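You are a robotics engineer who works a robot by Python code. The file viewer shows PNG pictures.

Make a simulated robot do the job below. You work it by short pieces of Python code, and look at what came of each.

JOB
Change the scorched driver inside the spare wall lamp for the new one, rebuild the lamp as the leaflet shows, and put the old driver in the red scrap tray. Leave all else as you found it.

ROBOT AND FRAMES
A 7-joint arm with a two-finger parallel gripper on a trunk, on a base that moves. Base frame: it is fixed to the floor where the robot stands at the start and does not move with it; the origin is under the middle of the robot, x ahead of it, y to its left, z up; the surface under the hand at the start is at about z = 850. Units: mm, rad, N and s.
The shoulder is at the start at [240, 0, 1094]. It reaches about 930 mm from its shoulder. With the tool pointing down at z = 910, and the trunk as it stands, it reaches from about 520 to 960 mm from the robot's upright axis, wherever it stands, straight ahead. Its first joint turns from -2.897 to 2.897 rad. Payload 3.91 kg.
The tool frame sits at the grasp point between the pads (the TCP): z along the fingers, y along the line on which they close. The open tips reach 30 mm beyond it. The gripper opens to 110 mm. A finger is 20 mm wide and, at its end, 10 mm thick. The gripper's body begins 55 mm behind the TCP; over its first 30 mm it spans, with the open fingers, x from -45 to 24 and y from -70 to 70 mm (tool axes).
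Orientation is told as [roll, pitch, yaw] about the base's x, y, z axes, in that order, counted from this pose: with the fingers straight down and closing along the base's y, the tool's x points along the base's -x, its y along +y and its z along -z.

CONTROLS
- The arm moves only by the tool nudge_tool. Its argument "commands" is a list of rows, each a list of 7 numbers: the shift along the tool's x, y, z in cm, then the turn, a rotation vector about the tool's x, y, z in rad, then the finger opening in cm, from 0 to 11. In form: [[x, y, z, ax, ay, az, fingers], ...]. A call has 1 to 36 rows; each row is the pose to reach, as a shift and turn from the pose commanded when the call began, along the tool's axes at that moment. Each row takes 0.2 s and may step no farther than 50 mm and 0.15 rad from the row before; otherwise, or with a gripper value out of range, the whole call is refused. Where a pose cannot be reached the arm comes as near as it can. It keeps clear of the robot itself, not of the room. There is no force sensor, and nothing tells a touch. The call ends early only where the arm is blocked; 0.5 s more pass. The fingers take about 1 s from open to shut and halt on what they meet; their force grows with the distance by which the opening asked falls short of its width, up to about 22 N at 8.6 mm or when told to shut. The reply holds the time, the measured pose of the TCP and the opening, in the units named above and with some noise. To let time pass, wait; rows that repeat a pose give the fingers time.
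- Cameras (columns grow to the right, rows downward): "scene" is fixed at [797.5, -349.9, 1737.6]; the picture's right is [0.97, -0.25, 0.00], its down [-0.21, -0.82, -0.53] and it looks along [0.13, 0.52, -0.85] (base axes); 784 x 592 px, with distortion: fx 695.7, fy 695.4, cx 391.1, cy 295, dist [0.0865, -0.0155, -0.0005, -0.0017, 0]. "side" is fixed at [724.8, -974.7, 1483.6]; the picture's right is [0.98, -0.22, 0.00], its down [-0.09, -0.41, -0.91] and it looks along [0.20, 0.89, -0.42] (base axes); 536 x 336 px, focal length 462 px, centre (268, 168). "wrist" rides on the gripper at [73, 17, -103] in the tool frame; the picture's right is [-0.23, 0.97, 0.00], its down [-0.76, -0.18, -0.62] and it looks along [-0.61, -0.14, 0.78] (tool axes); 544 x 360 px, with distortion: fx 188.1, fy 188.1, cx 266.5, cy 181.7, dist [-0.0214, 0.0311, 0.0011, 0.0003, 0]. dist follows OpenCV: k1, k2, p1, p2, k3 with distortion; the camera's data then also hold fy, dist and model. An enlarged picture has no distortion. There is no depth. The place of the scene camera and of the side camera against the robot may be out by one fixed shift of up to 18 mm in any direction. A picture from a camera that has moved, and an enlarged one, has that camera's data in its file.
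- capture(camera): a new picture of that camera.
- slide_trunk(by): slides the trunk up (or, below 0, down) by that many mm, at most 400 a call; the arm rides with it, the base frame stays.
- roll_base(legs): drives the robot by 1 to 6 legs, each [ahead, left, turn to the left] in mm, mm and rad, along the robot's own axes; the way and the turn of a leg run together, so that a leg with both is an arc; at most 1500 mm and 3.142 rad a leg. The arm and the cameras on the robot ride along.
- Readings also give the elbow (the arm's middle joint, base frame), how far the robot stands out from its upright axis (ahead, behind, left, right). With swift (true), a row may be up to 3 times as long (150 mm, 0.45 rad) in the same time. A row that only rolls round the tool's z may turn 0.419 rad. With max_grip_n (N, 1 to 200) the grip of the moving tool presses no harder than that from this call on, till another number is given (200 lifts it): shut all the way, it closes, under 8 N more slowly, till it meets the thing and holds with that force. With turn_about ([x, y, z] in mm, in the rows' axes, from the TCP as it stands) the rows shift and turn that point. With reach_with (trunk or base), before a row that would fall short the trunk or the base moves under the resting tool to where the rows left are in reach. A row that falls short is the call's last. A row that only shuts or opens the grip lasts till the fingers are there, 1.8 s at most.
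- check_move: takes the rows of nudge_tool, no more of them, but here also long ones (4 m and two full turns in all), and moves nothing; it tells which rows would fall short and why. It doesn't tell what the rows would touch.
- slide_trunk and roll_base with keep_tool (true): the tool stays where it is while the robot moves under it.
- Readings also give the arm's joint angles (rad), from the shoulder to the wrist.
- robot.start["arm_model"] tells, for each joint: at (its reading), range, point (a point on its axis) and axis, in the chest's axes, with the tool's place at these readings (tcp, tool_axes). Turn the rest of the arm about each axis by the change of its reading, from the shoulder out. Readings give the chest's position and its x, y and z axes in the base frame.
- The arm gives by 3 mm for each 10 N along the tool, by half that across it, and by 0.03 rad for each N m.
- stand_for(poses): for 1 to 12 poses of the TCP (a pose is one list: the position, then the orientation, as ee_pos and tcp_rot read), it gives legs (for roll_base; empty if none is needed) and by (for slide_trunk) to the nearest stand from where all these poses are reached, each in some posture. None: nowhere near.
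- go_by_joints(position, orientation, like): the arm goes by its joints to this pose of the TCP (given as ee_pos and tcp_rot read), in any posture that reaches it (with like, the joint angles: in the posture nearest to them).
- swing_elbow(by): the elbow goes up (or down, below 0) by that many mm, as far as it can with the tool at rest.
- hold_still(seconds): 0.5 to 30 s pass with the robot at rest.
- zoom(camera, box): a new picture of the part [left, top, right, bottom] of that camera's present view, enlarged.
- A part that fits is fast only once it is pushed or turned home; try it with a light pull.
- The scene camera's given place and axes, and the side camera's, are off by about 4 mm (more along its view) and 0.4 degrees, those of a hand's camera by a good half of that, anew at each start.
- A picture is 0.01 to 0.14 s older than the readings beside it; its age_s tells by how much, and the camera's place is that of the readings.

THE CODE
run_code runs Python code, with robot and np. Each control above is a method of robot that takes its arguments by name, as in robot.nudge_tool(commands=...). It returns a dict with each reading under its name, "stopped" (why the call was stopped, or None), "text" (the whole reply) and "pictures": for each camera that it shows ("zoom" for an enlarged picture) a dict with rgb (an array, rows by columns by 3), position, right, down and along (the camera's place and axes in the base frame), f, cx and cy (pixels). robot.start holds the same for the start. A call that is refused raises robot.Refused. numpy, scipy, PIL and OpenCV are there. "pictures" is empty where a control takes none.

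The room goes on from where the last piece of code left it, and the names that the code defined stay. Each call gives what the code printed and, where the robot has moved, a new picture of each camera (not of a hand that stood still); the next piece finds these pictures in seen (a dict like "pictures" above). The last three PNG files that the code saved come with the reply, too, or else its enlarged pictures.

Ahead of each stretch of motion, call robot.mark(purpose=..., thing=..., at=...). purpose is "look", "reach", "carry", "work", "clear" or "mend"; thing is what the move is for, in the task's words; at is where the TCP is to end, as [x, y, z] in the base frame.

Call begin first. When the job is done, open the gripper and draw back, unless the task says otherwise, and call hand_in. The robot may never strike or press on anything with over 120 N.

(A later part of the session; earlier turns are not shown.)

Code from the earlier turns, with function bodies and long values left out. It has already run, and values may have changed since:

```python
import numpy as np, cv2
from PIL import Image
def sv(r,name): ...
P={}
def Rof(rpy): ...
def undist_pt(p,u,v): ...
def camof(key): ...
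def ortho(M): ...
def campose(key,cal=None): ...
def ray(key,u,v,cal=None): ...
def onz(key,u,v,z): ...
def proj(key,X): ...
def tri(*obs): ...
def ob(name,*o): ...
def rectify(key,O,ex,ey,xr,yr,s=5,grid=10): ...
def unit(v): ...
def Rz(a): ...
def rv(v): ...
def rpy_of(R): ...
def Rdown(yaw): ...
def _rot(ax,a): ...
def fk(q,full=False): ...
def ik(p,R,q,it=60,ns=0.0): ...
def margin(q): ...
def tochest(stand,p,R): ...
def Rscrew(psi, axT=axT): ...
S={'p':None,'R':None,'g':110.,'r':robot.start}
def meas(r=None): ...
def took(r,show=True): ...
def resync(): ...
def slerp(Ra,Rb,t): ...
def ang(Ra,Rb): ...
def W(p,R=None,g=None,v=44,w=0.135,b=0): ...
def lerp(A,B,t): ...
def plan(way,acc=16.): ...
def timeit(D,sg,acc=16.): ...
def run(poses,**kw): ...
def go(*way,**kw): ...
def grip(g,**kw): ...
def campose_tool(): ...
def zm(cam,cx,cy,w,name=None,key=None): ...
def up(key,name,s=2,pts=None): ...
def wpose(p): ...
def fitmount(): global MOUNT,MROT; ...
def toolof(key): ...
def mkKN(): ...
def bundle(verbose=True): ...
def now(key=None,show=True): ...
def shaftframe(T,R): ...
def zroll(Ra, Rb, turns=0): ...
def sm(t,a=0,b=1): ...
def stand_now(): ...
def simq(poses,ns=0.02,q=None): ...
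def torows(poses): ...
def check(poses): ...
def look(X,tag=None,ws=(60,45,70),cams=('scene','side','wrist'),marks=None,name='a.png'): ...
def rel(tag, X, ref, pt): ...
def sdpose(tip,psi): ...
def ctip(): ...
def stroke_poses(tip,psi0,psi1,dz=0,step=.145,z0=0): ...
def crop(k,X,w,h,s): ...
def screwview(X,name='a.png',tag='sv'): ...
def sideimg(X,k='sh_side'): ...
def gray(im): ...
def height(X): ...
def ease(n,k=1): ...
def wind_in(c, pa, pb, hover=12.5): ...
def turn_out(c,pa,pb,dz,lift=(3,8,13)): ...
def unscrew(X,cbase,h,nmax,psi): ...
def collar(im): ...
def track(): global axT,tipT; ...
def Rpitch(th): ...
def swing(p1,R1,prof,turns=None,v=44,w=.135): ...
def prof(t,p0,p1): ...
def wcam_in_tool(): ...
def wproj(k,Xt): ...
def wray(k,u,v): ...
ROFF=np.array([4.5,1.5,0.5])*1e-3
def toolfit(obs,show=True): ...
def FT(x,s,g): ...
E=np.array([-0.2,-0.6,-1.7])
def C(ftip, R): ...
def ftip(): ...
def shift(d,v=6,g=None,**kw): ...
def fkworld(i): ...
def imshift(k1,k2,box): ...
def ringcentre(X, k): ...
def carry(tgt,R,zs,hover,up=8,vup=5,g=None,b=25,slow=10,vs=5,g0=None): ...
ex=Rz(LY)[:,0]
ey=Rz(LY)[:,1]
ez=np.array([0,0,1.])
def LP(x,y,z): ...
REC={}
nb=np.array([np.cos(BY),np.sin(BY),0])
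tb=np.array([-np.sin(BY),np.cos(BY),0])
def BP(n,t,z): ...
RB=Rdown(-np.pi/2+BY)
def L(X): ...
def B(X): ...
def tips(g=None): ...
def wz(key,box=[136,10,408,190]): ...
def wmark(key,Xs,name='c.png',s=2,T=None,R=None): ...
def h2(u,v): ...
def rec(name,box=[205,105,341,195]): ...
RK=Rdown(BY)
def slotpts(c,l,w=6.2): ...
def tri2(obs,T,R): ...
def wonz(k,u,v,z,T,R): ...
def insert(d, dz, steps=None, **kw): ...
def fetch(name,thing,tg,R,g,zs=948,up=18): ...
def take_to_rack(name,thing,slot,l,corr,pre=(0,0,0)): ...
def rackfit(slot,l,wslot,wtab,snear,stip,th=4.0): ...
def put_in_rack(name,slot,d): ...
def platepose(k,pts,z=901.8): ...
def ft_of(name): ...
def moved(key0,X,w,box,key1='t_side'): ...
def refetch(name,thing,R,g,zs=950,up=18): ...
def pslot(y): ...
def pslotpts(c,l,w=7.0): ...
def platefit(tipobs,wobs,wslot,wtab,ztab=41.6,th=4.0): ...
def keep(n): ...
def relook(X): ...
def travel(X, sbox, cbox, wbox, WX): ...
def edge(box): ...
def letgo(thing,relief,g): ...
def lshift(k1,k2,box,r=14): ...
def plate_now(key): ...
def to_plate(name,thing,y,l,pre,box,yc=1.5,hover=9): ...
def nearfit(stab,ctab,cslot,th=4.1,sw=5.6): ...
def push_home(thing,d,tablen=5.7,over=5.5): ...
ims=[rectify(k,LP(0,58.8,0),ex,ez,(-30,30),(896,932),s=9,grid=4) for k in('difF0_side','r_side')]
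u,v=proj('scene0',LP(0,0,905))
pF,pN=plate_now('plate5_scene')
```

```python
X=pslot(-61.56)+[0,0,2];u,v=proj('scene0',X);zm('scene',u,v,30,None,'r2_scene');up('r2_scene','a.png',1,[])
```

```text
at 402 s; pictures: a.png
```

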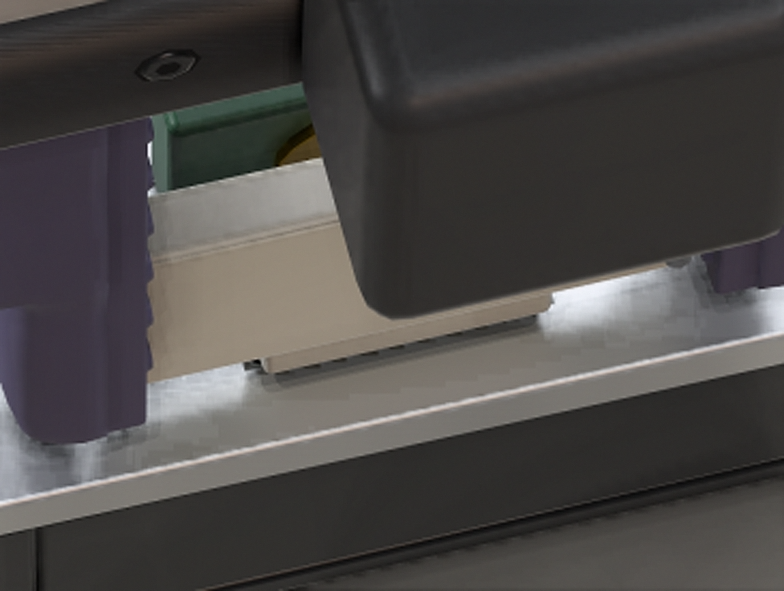

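```python
X=[tri(('r_side',*h2(*a_)),('r2_scene',*b_)) for a_,b_ in zip([(421,442),(672,415)],[(268,375),(551,310)])]
print([(L(x),e) for x,e in X])
print('slot pred',L(pslot(-61.56)))
print('slot side',[L(onz('r_side',*h2(*p),901.8)) for p in [(408,455),(678,428),(398,428)]])
print('slot scene',[L(onz('r2_scene',*p,901.8)) for p in [(250,376),(540,322),(245,362)]])
T=S['p']+E+[ -.9,-.6,-1.9];R_=rv(ROFF)@S['R']
for p in [(410,308),(645,258),(421,333),(648,288)]: print(L(wonz('r_wrist',*h2(*p),901.8,T,R_)))
u,v=proj('side0',pslot(-61.56));zm('side',u,v,20,None,'r2_side');up('r2_side','b.png',2,pslotpts(pslot(-61.56),26,5.6))
```

```text
[(array([-12.44, -67.65, 904.6 ]), [0.11, 0.11]), (array([ 11.24, -67.49, 904.56]), [0.07, 0.07])]
slot pred [ -0.72 -62.89 901.8 ]
slot side [array([-13.35, -65.  , 901.8 ]), array([ 12.16, -65.27, 901.8 ]), array([-13.38, -59.89, 901.8 ])]
slot scene [array([-13.43, -66.23, 901.8 ]), array([ 10.58, -67.14, 901.8 ]), array([-13.53, -64.94, 901.8 ])]
[-14.24 -59.58 901.8 ]
[ 11.47 -59.62 901.8 ]
[-13.85 -62.76 901.8 ]
[ 11.22 -63.11 901.8 ]
at 402 s; pictures: b.png
```

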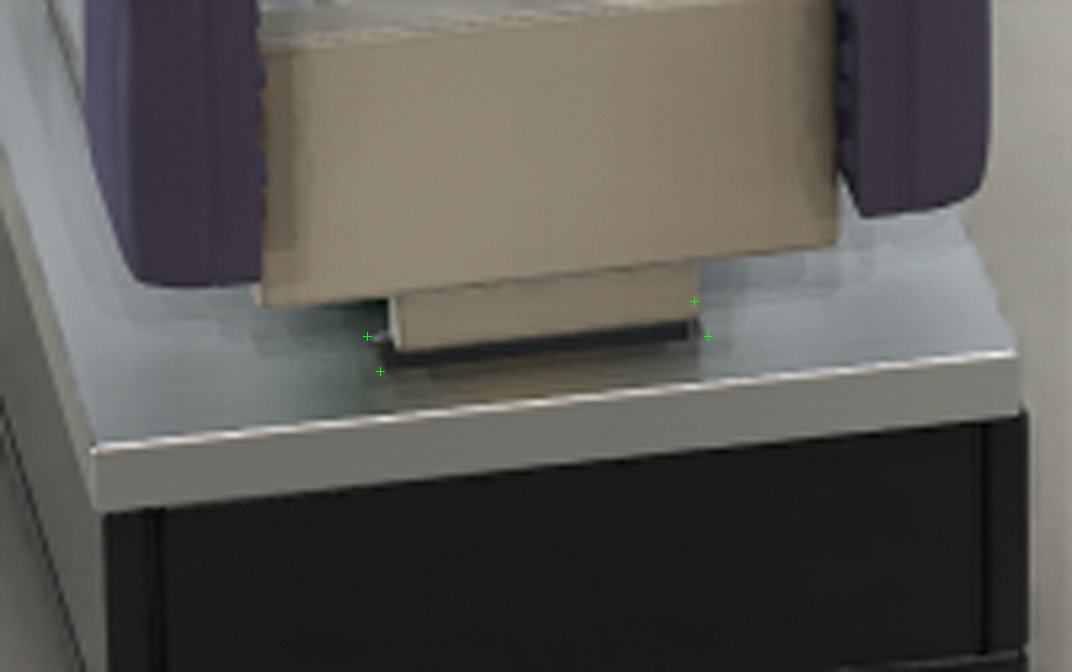

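```python
robot.mark(purpose='work',thing='near diffuser: push it home',at=(S['p']+ey*2.5+[0,0,-8.5]).tolist())
p0=S['p'].copy()
run([(p0+ey*1.6-[0,0,.3],S['R'],0.),(p0+ey*2.5-[0,0,1.0],S['R'],0.)])
X=pslot(-61.56);keep('q');wz('r_wrist',[205,105,341,195]);up('r_wrist','c.png',2)
u,v=proj('side0',X);zm('side',u,v,20,None,'r3_side');up('r3_side','b.png',2,pslotpts(pslot(-61.56),26,5.6))
u,v=proj('scene0',X+[0,0,2]);zm('scene',u,v,30,None,'r3_scene');up('r3_scene','a.png',1,[])
print(lshift('r2_side','r3_side',(110,100,230,160),20),lshift('r2_scene','r3_scene',(130,170,300,360),40))
```

```text
t 402.7 p [910.7  13.7 944.8] rot [0.002, 0.0, -1.581] g 44.9 q [-0.07  1.63  1.53  1.72 -1.63 -1.6   0.24] err [-0.8  -0.57 -2.9 ] [ 4.47 -0.49  3.3 ] chestz 1115.6 
(array([ -4.66, -11.97], dtype=float32), 0.98) (array([-13.51, -40.  ]), 0.87)
at 403 s; pictures: scene, wrist, side, c.png, b.png, a.png
```

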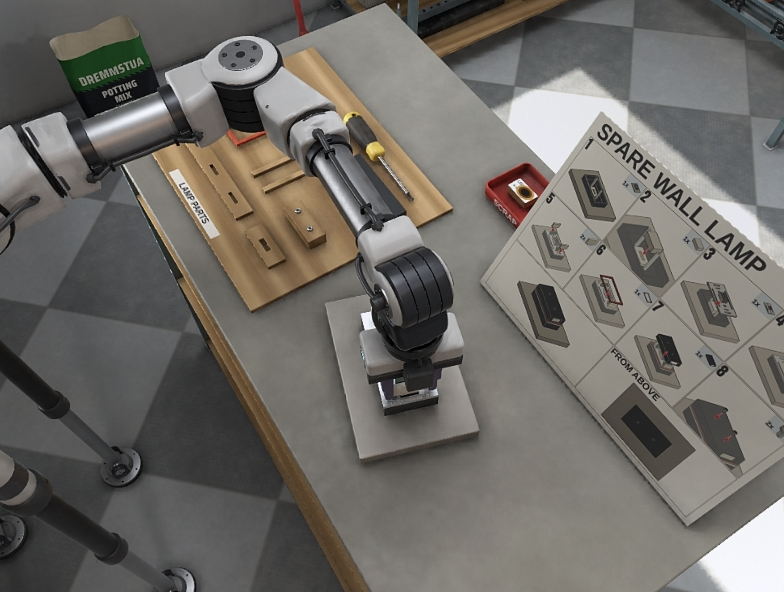

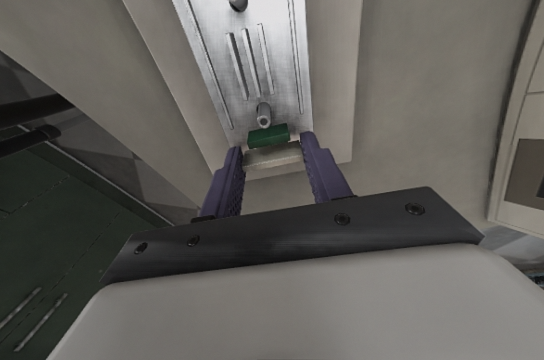

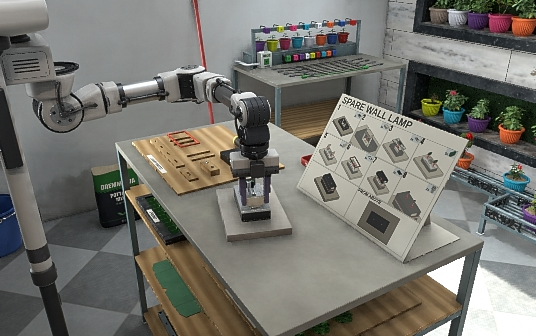

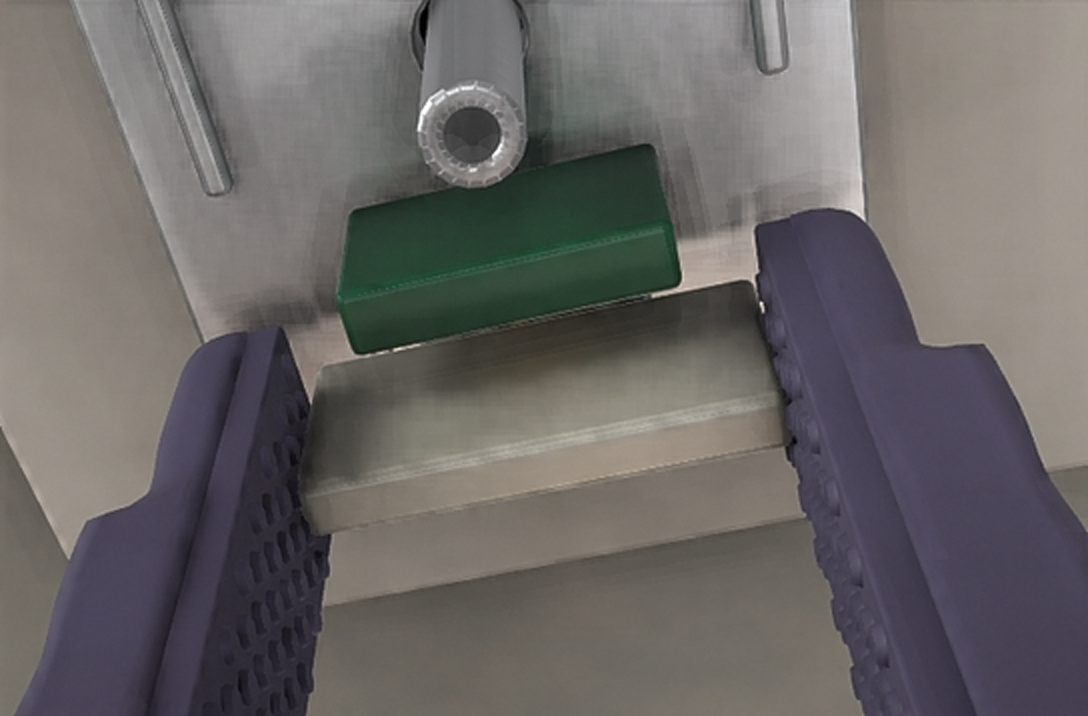

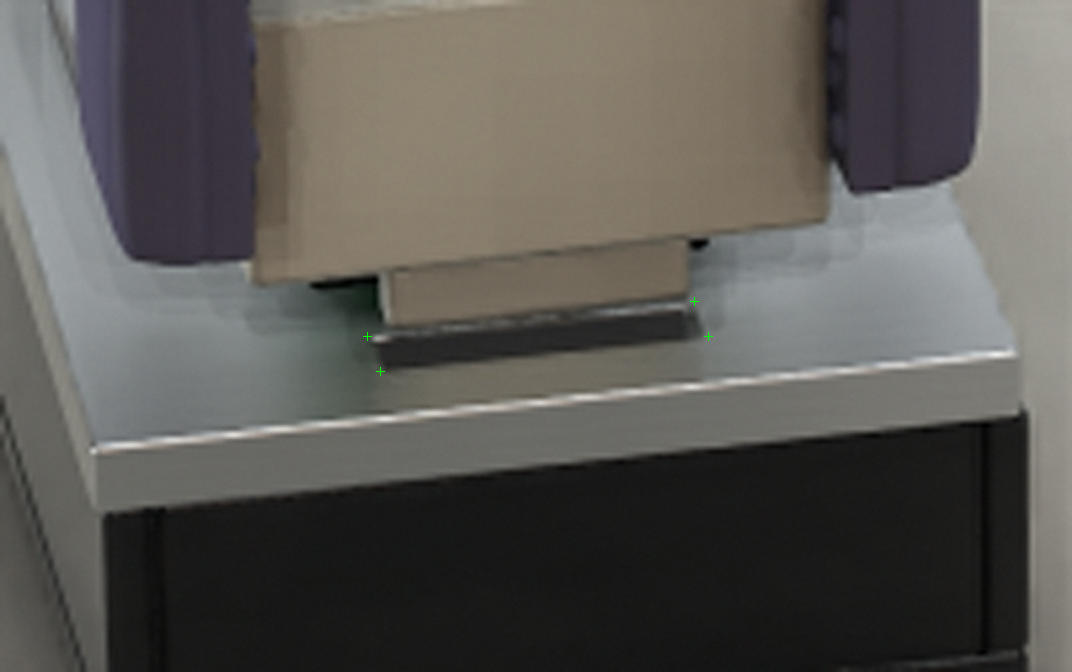

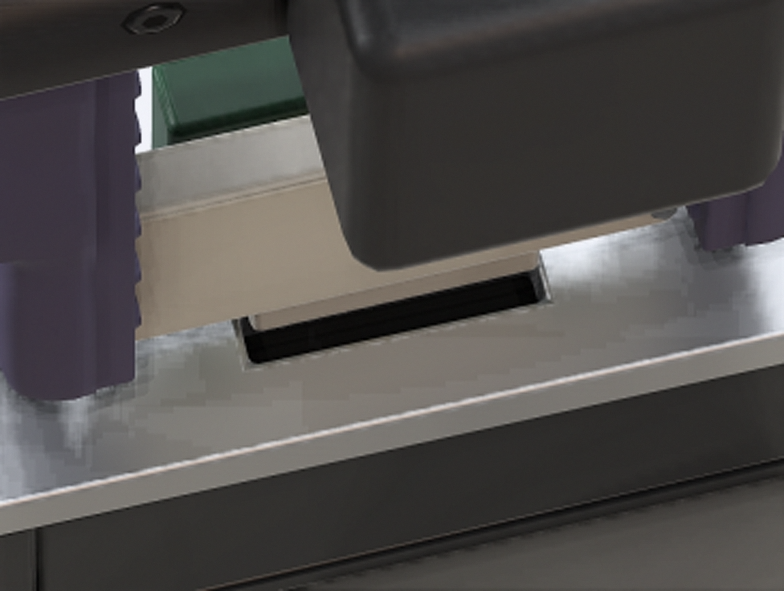

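```python
X=[tri(('r3_side',*h2(*a_)),('r3_scene',*b_)) for a_,b_ in zip([(393,326),(689,296)],[(255,332),(538,267)])]
print([(L(x),e) for x,e in X])
Y=[L(onz('r3_scene',*p,901.8)) for p in [(246,368),(551,301)]];print(Y)
Y2=[L(onz('r3_scene',*p,901.3)) for p in [(251,364),(541,300)]];print(Y2)
d=np.mean([L(x) for x,e in X],0)+[0,4.1/2,0]-np.mean(Y,0)-[0,5.6/2,0];print('tab-slot',d)
```

```text
[(array([-12.37, -63.78, 904.57]), [0.07, 0.07]), (array([ 11.25, -63.48, 904.31]), [0.04, 0.04])]
[array([-13.58, -65.47, 901.8 ]), array([ 11.92, -65.56, 901.8 ])]
[array([-13.04, -65.01, 901.3 ]), array([ 11.23, -65.07, 901.3 ])]
tab-slot [0.27 1.14 2.64]
at 403 s; pictures: none, as the robot has not moved
```

```python
push_home('near diffuser',np.array([0.25,1.0,2.6]))
X=pslot(-61.56)+[0,0,10];relook(X);up('r_side','b.png',2,tips());up('r_scene','a.png',1);up('r_wrist','c.png',2);now()
print(lshift('difN2_wrist','r_wrist',(170,160,380,260)))
```

```text
t 403.9 p [911.2  12.6 938.2] rot [0.001, 0.0, -1.584] g 44.9 q [-0.06  1.64  1.55  1.72 -1.64 -1.58  0.24] err [-0.04 -0.67 -0.9 ] [4.49 0.5  0.3 ] chestz 1112.2 
now [909.8   13.24 938.15] err [-1.44 -0.03 -0.95] [6.61 2.31 1.65]
(array([14, 14]), 0.17)
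at 404 s; pictures: scene, wrist, side, b.png, a.png, c.png
```

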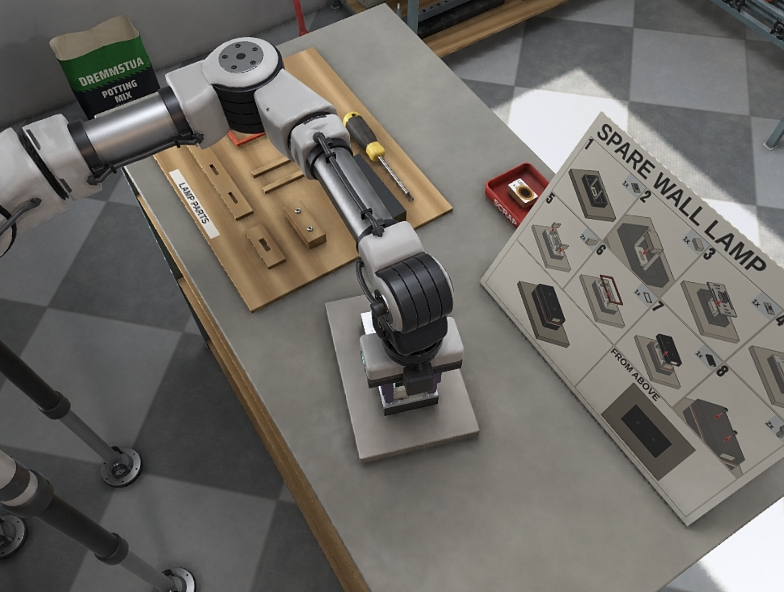

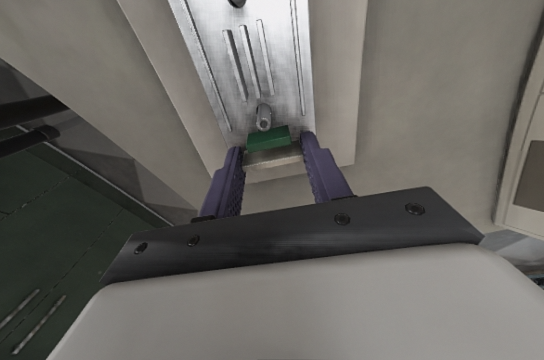

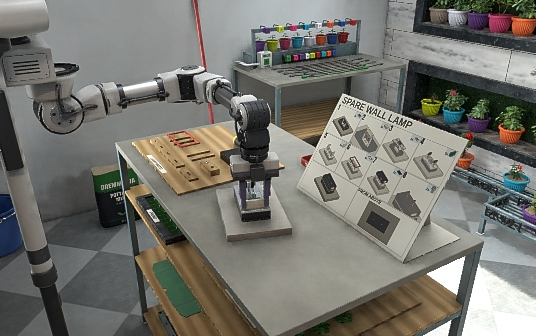

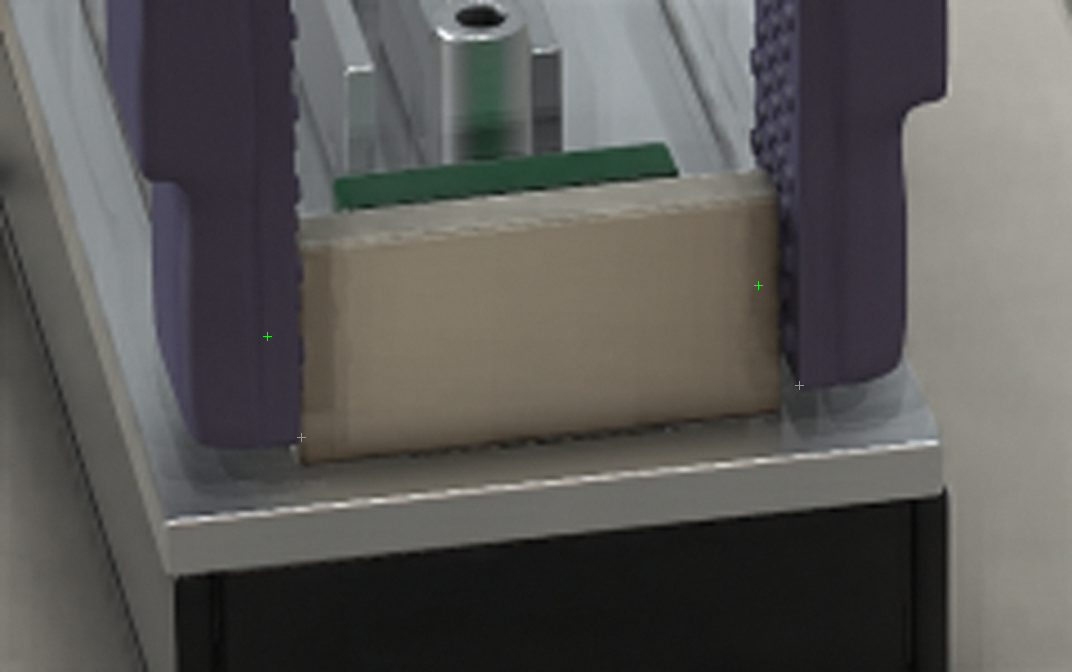

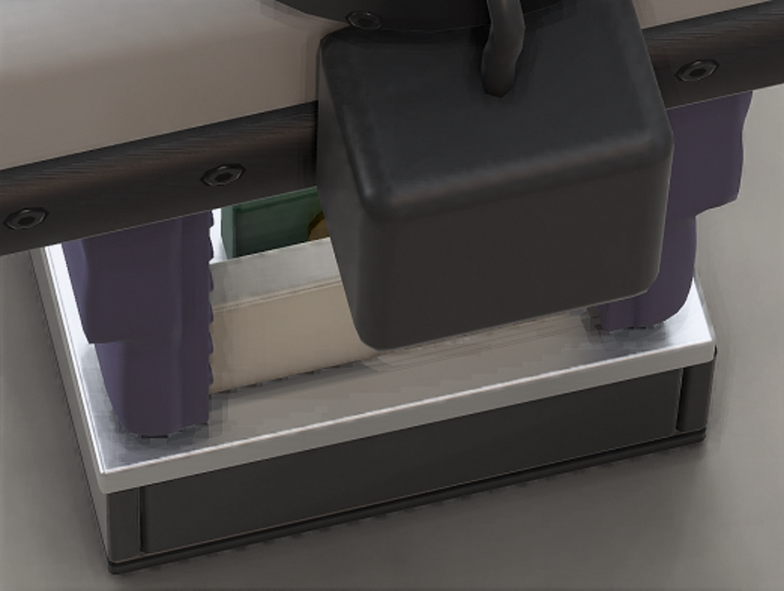

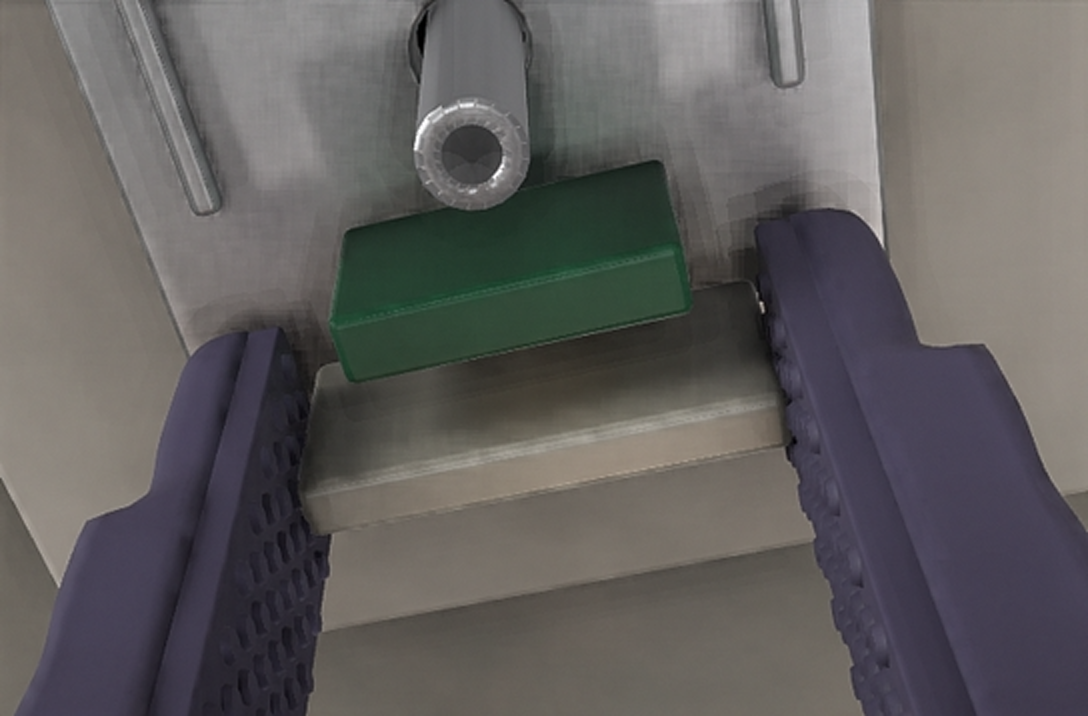

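```python
p0=S['p'].copy()
run([(p0-[0,0,2.5],S['R'],0.),(p0-[0,0,4.8],S['R'],0.)])
X=pslot(-61.56)+[0,0,10];relook(X);up('r_side','b.png',2,[pslot(-61.56)+ex*s*22.6-ey*3.05+[0,0,z] for s in(-1,1) for z in(0,23.2)]);now()
print('diffuser moved in side px',lshift('q_side','r_side',(140,100,400,240)),'in hand',lshift('q_wrist','r_wrist',(170,200,380,260)))
```

```text
t 404.3 p [911.2  12.7 938.2] rot [0.0, -0.002, -1.584] g 44.9 q [-0.07  1.64  1.55  1.72 -1.64 -1.58  0.24] err [-0.04 -0.57  3.9 ] [2.5  1.53 0.29] chestz 1112.4 
now [910.38  12.21 936.92] err [-0.86 -1.07  2.62] [1.79 1.14 4.81]
diffuser moved in side px (array([ 0.88, -0.12], dtype=float32), 0.98) in hand (array([-0.78,  0.12], dtype=float32), 0.99)
at 404 s; pictures: scene, wrist, side, b.png
```

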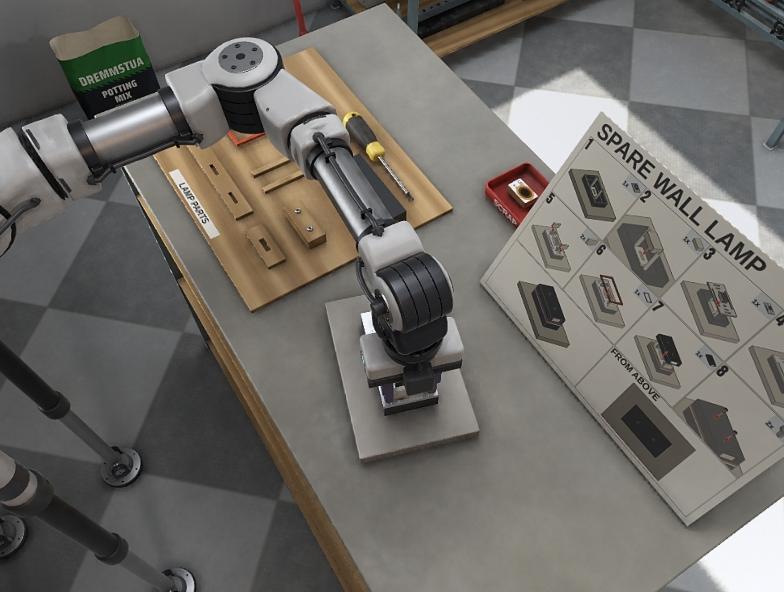

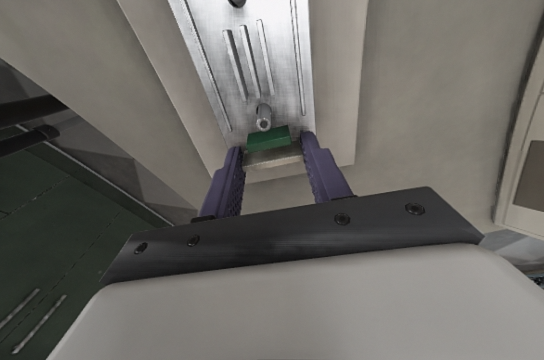

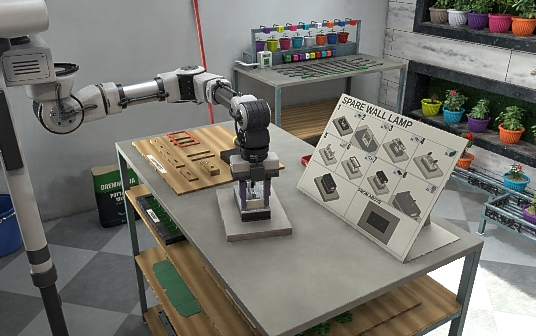

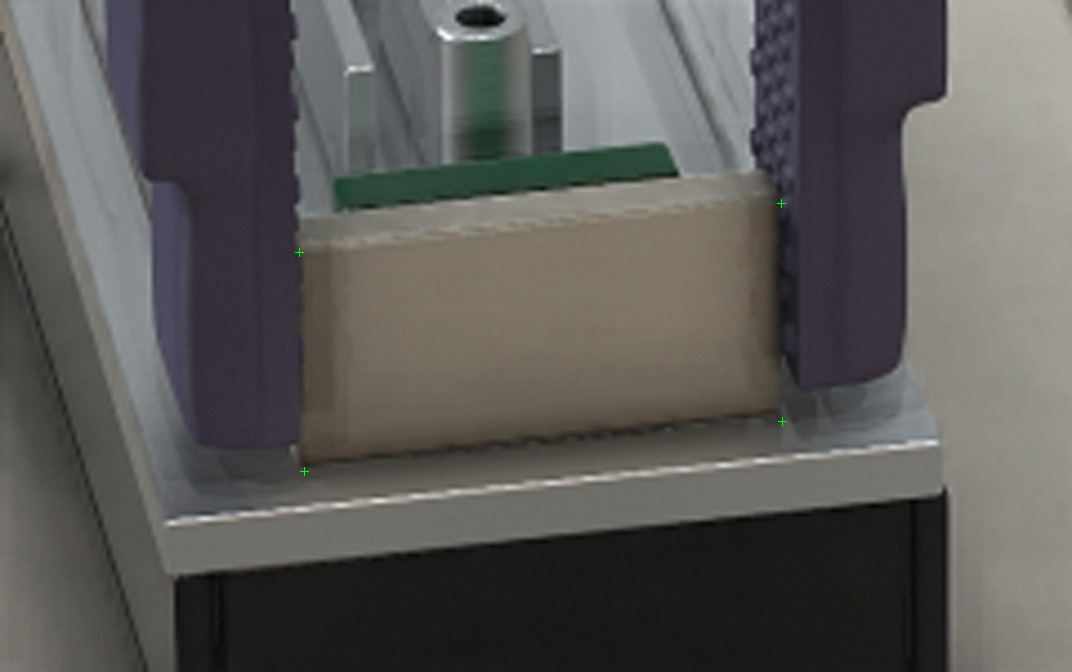

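```python
zm('scene',*proj('scene0',LP(0,-66,900)),70,None,'pc0_scene');zm('side',*proj('side0',LP(0,-66,900)),40,None,'pc0_side')
robot.mark(purpose='work',thing='near diffuser: settle it with the plate centred',at=(S['p']+[0.6,0.8,5]).tolist())
p0=S['p'].copy();c=ex*.7+ey*.7
run([(p0+[0,0,3.0],S['R'],0.),(p0+c+[0,0,4.7],S['R'],0.)])
zm('scene',*proj('scene0',LP(0,-66,900)),70,None,'pc1_scene');zm('side',*proj('side0',LP(0,-66,900)),40,None,'pc1_side')
up('pc1_scene','a.png',1);up('pc1_side','b.png',2);now()
```

```text
t 405.0 p [910.9  13.8 937.3] rot [-0.001, -0.003, -1.584] g 44.9 q [-0.07  1.64  1.55  1.72 -1.64 -1.58  0.24] err [-1.05 -0.16 -1.7 ] [1.51 2.54 0.29] chestz 1112.0 
now [911.78  12.69 937.62] err [-0.17 -1.27 -1.38] [1.95 2.43 2.7 ]
at 405 s; pictures: scene, wrist, side, a.png, b.png
```

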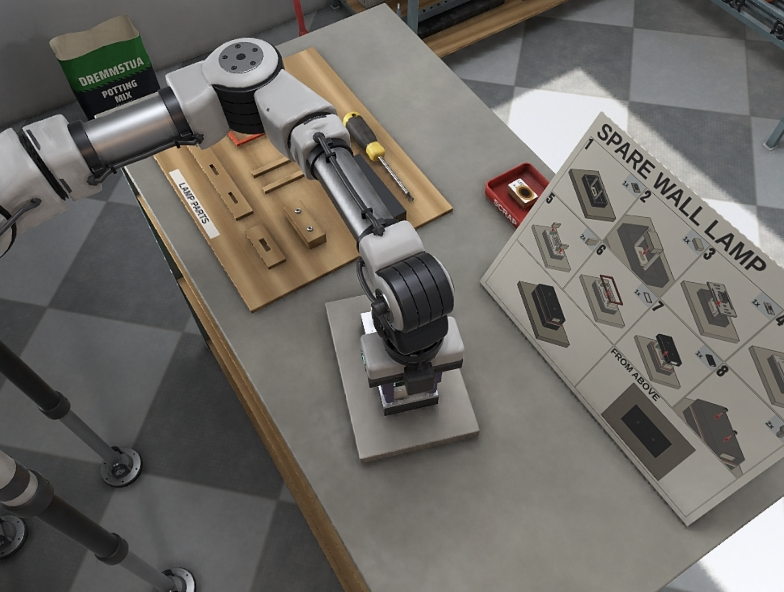

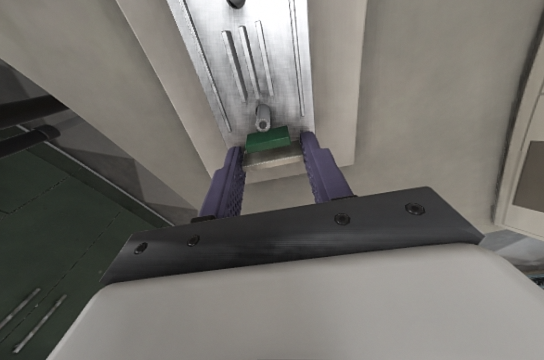

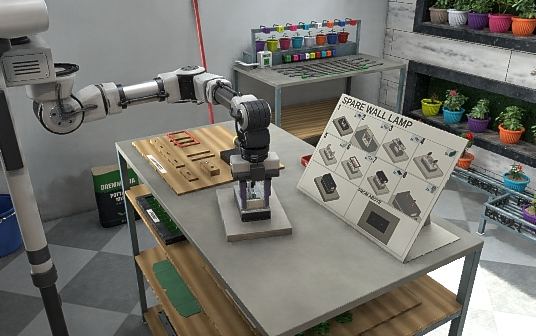

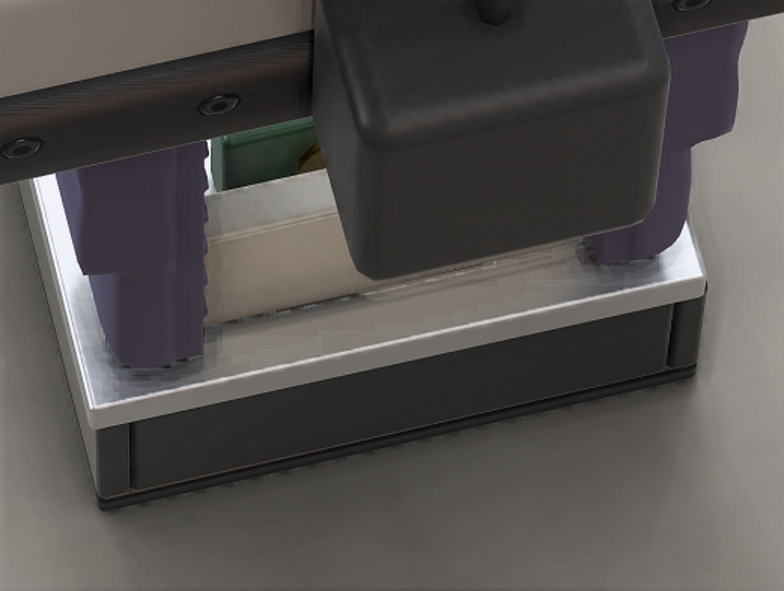

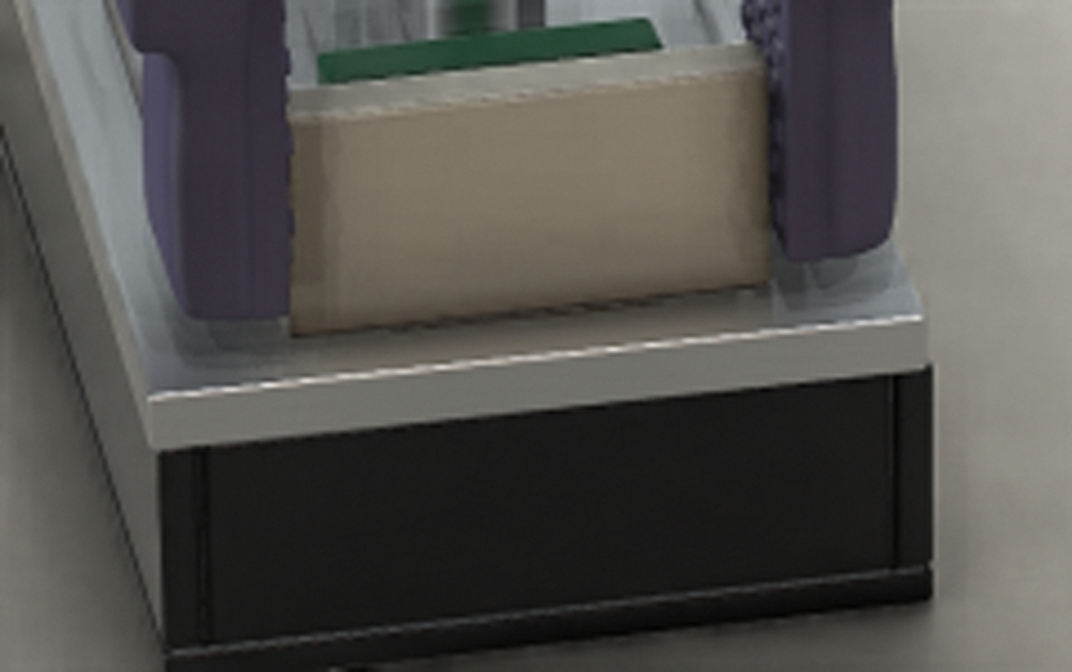

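```python
print('plate corner L',lshift('pc0_scene','pc1_scene',(75,385,125,425),10),'R',lshift('pc0_scene','pc1_scene',(680,262,712,296),10),'base',lshift('pc0_scene','pc1_scene',(90,470,150,520),10))
print('diffuser side',lshift('pc0_side','pc1_side',(140,40,400,170),10))
print([k for k in P.keys()])
up('lamp_side','a.png',2);up('ref_closed_scene','b.png',1);up('open_scene','c.png',1)
```

```text
plate corner L (array([ 0.59, -0.39], dtype=float32), 0.98) R (array([ 0.31, -0.26], dtype=float32), 1.0) base (array([-0.07, -0.05], dtype=float32), 1.0)
diffuser side (array([ 3.08, -0.79], dtype=float32), 1.0)
['sd_scene', 'sd_side', 'screws_scene', 'g0_scene', 'g0_side', 'g0_wrist', 'lamp_scene', 'lamp_side', 'blk_scene', 'blk_side', 'rk_scene', 'rk2_scene', 'rk_side', 'tray_scene', 'scene0', 'side0', 'wrist0', 'wrist1', 'w1a_wrist', 'w1b_wrist', 'g1_side', 'wrist2', 'w2a_wrist', 'w2b_wrist', 'g2_scene', 'tmp_wrist', 'wrist3', 'w3a_wrist', 'wrist4', 'w4a_wrist', 'sd4_scene', 'sd4_side', 'sF_scene', 'sN_scene', 'sF_side', 'sN_side', 'wrist5', 'h1z_scene', 'h1z_side', 'h1z_wrist', 'w5a_wrist', 'sh5_scene', 'sh5_side', 'wrist6', 'h2z_scene', 'h2z_side', 'h2z_wrist', 'wrist7', 'h3z_scene', 'h3z_side', 'h3z_wrist', 'w7a_wrist', 'wrist8', 'h4z_scene', 'h4z_side', 'h4z_wrist', 'sv_scene', 'sv_side', 'sv_wrist', 'sh_side', 'wrist9', 'w9a_wrist', 'h5z_side', 'h5z_wrist', 'trk_wrist', 'wrist10', 'h6z_scene', 'h6z_side', 'h6z_wrist', 'h7z_wrist', 'wrist11', 'sd11_scene', 'sd11_side', 'w11a_wrist', 'sd12_scene', 'sd12_side', 'wrist13', 'h8z_scene', 'h8z_side', 'h8z_wrist', 'h9z_side', 'wrist14', 'h10z_scene', 'h10z_side', 'h10z_wrist', 'h11z_scene', 'h11z_side', 'h11z_wrist', 't_scene', 'h12z_scene', 'h12z_side', 'h13z_scene', 'h13z_wrist', 'h14z_scene', 'h14z_side', 'h14z_wrist', 'h15z_scene',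 'nf_side', 'ref_closed_scene', 'cov_side', 'cover0_wrist', 'cov1_side', 'cover1_wrist', 'open_scene', 'open_side', 'openN_scene', 'openF_scene', 'gk_side', 'gk_wrist', 'gk_scene', 'gasket0_wrist', 'gk2_side', 'gasket1_wrist', 'g1r_side', 'g1r_wrist', 'd_wrist', 'difF0_wrist', 'difF0_side', 'difF0_scene', 't_wrist', 't_side', 'r_wrist', 'r_side', 'r_scene', 'difF1_wrist', 'difN0_wrist', 'difN0_side', 'difN1_wrist', 'ledN_scene', 'ledF0_wrist', 'ledF0_side', 'ledF1_wrist', 'ledN2_scene', 'ledN0_wrist', 'ledN0_side', 'ledN1_wrist', 'plate_scene', 'plate_side', 'plate0_wrist', 'plate0b_wrist', 'plate0b_side', 'plate1_wrist', 'drv_scene', 'drv_side', 'tray_side', 'old0_wrist', 'old0_side', 'tr2_scene', 'tr_wrist', 'sock_scene', 'sock_side', 'new0_wrist', 'new1_wrist', 'new1_side', 'new2_wrist', 'new2_side', 'new3_side', 'drv2_scene', 'plate2_wrist', 'plate3_wrist', 'plate2_scene', 'ledF2_wrist', 'q_wrist', 'q_side', 'q_scene', 'plate3_scene', 'ledN2_wrist', 'plate4_scene', 'difF2_wrist', 'plate5_scene', 'difN2_wrist', 'r2_scene', 'r2_side', 'r3_side', 'r3_scene', 'pc0_scene', 'pc0_side', 'pc1_scene', 'pc1_side']
at 405 s; pictures: a.png, b.png, c.png
```

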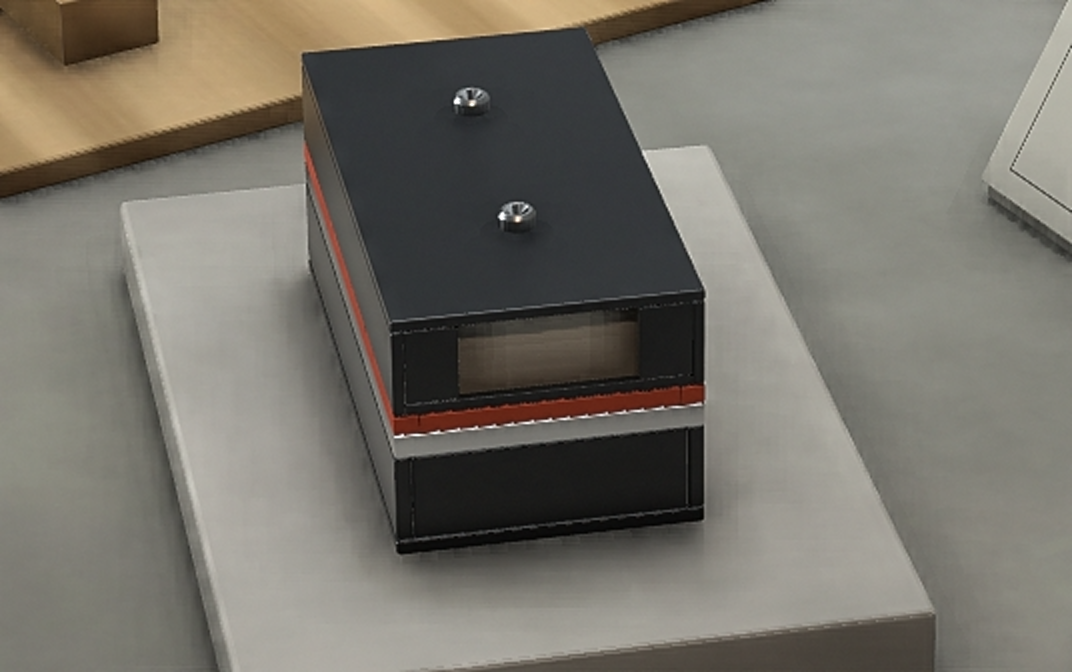

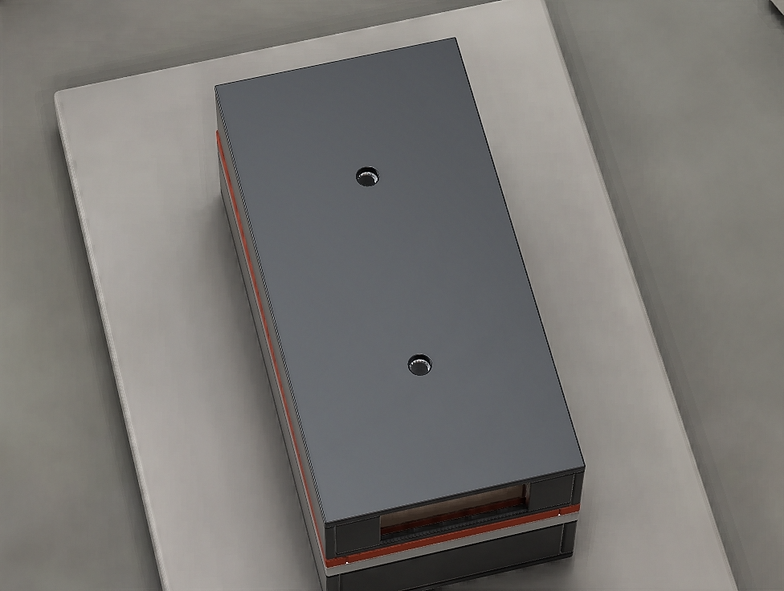

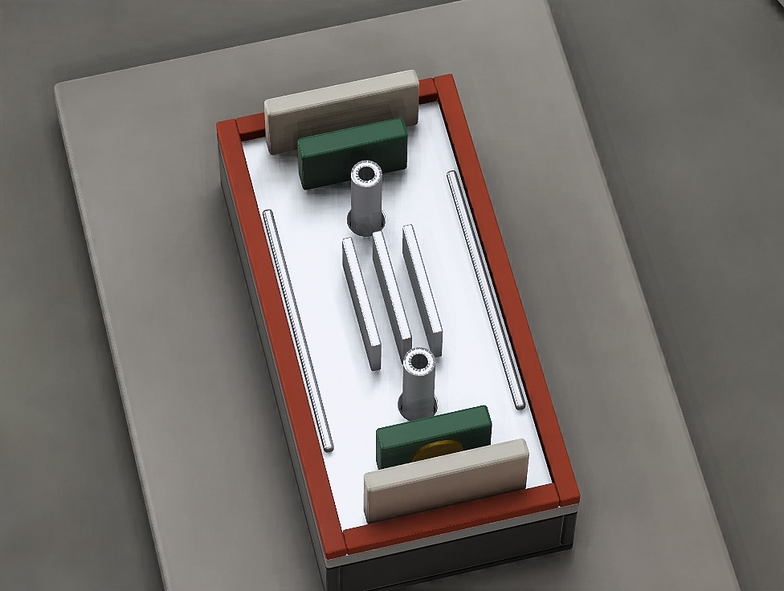

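```python
robot.mark(purpose='clear',thing='near diffuser',at=(S['p']+[0,0,40]).tolist())
grip(56.)
print(ft_of('gasket1'),ft_of('gasket0'),REC['gasket1'][2],REC['gasket0'][2])
refetch('gasket','gasket',RB,86.,zs=952,up=22)
wz('r_wrist',[136,10,408,190]);up('r_wrist','c.png',2)
zm('scene',*proj('scene0',LP(0,0,905)),160,'a.png','plate6_scene');print(plate_now('plate6_scene'))
up('gasket1_wrist','b.png',2);now()
```

```text
t 405.8 p [910.8  11.5 937.4] rot [-0.001, -0.003, -1.584] g 56.3 q [-0.07  1.63  1.55  1.72 -1.64 -1.58  0.24] err [-1.15 -2.46 -1.6 ] [1.51 2.54 0.29] chestz 1112.1 
[766.05 611.14 866.  ] [912.49  72.05 902.6 ] 72.2 72.6
t 410.7 p [763.2 610.4 896.6] rot [-0.001, -0.006, -1.25] g 86.0 q [-1.49  1.43  1.53  1.9  -1.45 -1.66  1.15] err [-3.05 -1.34 -1.3 ] [-1.51  0.57  1.9 ] chestz 1125.8 
(array([-0.17, 60.25,  0.  ]), array([ -0.68, -62.87,   0.  ]))
now [763.67 610.42 897.22] err [-2.58 -1.32 -0.68] [0.23 1.86 2.77]
at 411 s; pictures: scene, wrist, side, c.png, a.png, b.png
```

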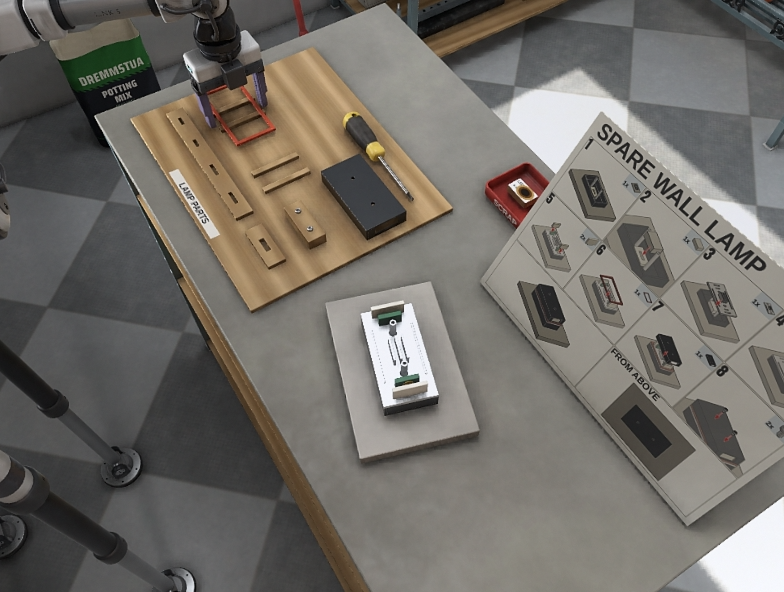

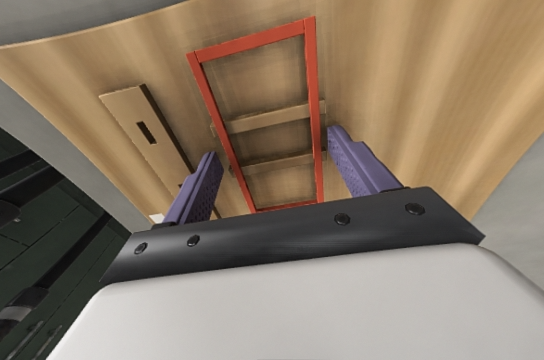

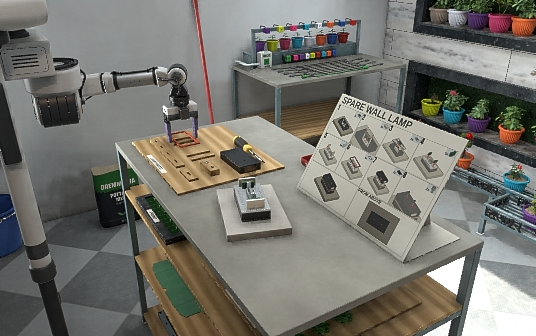

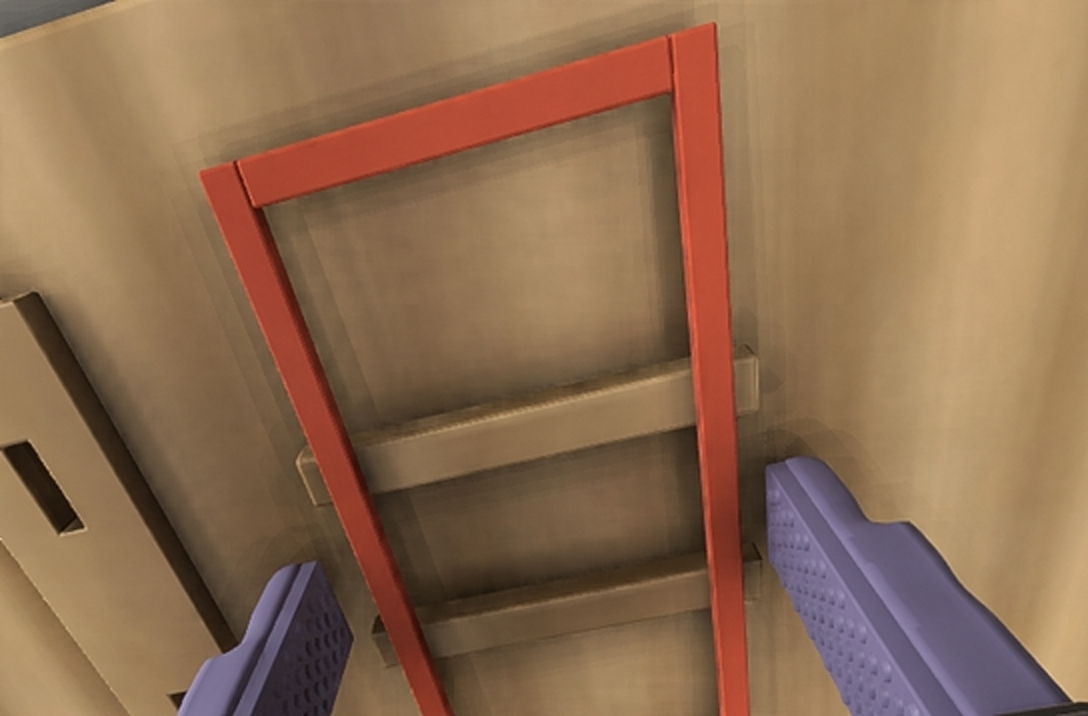

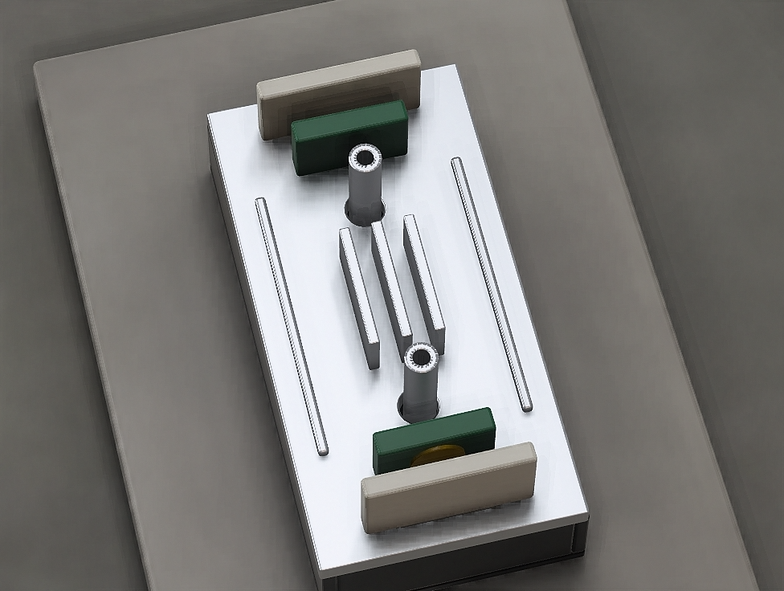

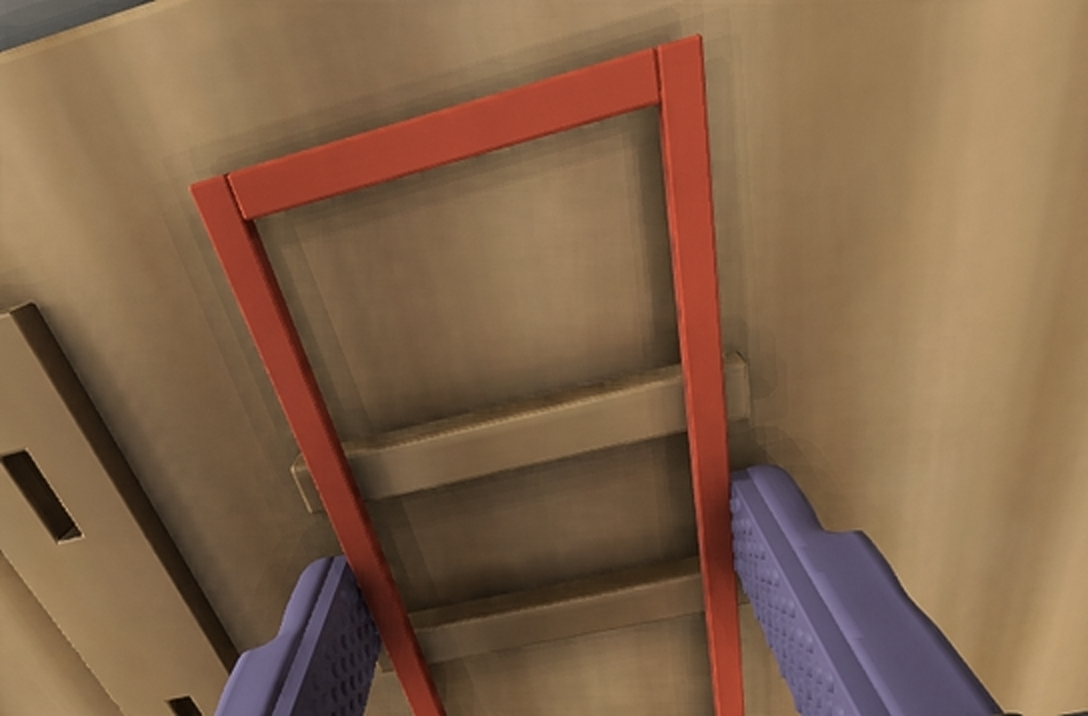

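```python
def intool(k,u,v,z):
    o,d=wray(k,u,v);return o+d*(z-o[2])/d[2]
for k,pts in [('r_wrist',[(201,172),(716,22)]),('gasket1_wrist',[(191,186),(702,34)])]:
    print(k,[intool(k,*h2(*p),25.8) for p in pts])
print(S['R'].round(2),nb,tb)
im=rectify('plate6_scene',LP(0,0,925),ex,ey,(-45,45),(-80,80),s=6);Image.fromarray(im).save('a.png')
zm('scene',*proj('scene0',LP(0,60,915)),70,None,'dF_scene');zm('scene',*proj('scene0',LP(0,-62,915)),70,None,'dN_scene')
a_=rectify('dF_scene',LP(0,0,925),ex,ey,(-40,40),(45,75),s=14,grid=5);b_=rectify('dN_scene',LP(0,0,925),ex,ey,(-40,40),(-75,-45),s=14,grid=5)
Image.fromarray(np.vstack([a_,b_])).save('b.png')
zm('side',*proj('side0',LP(0,0,915)),70,None,'dS_side');up('dS_side','c.png',2,[LP(x,y,925) for x in(-23,22.4) for y in (63.3,-65.2)])
```

```text
r_wrist [array([ 74.63, -34.26,  25.8 ]), array([74.25, 38.41, 25.8 ])]
gasket1_wrist [array([ 73.43, -36.47,  25.8 ]), array([73.48, 36.55, 25.8 ])]
[[-0.31  0.95  0.  ]
 [ 0.95  0.31 -0.  ]
 [-0.    0.   -1.  ]] [0.95 0.31 0.  ] [-0.31  0.95  0.  ]
at 411 s; pictures: a.png, b.png, c.png
```

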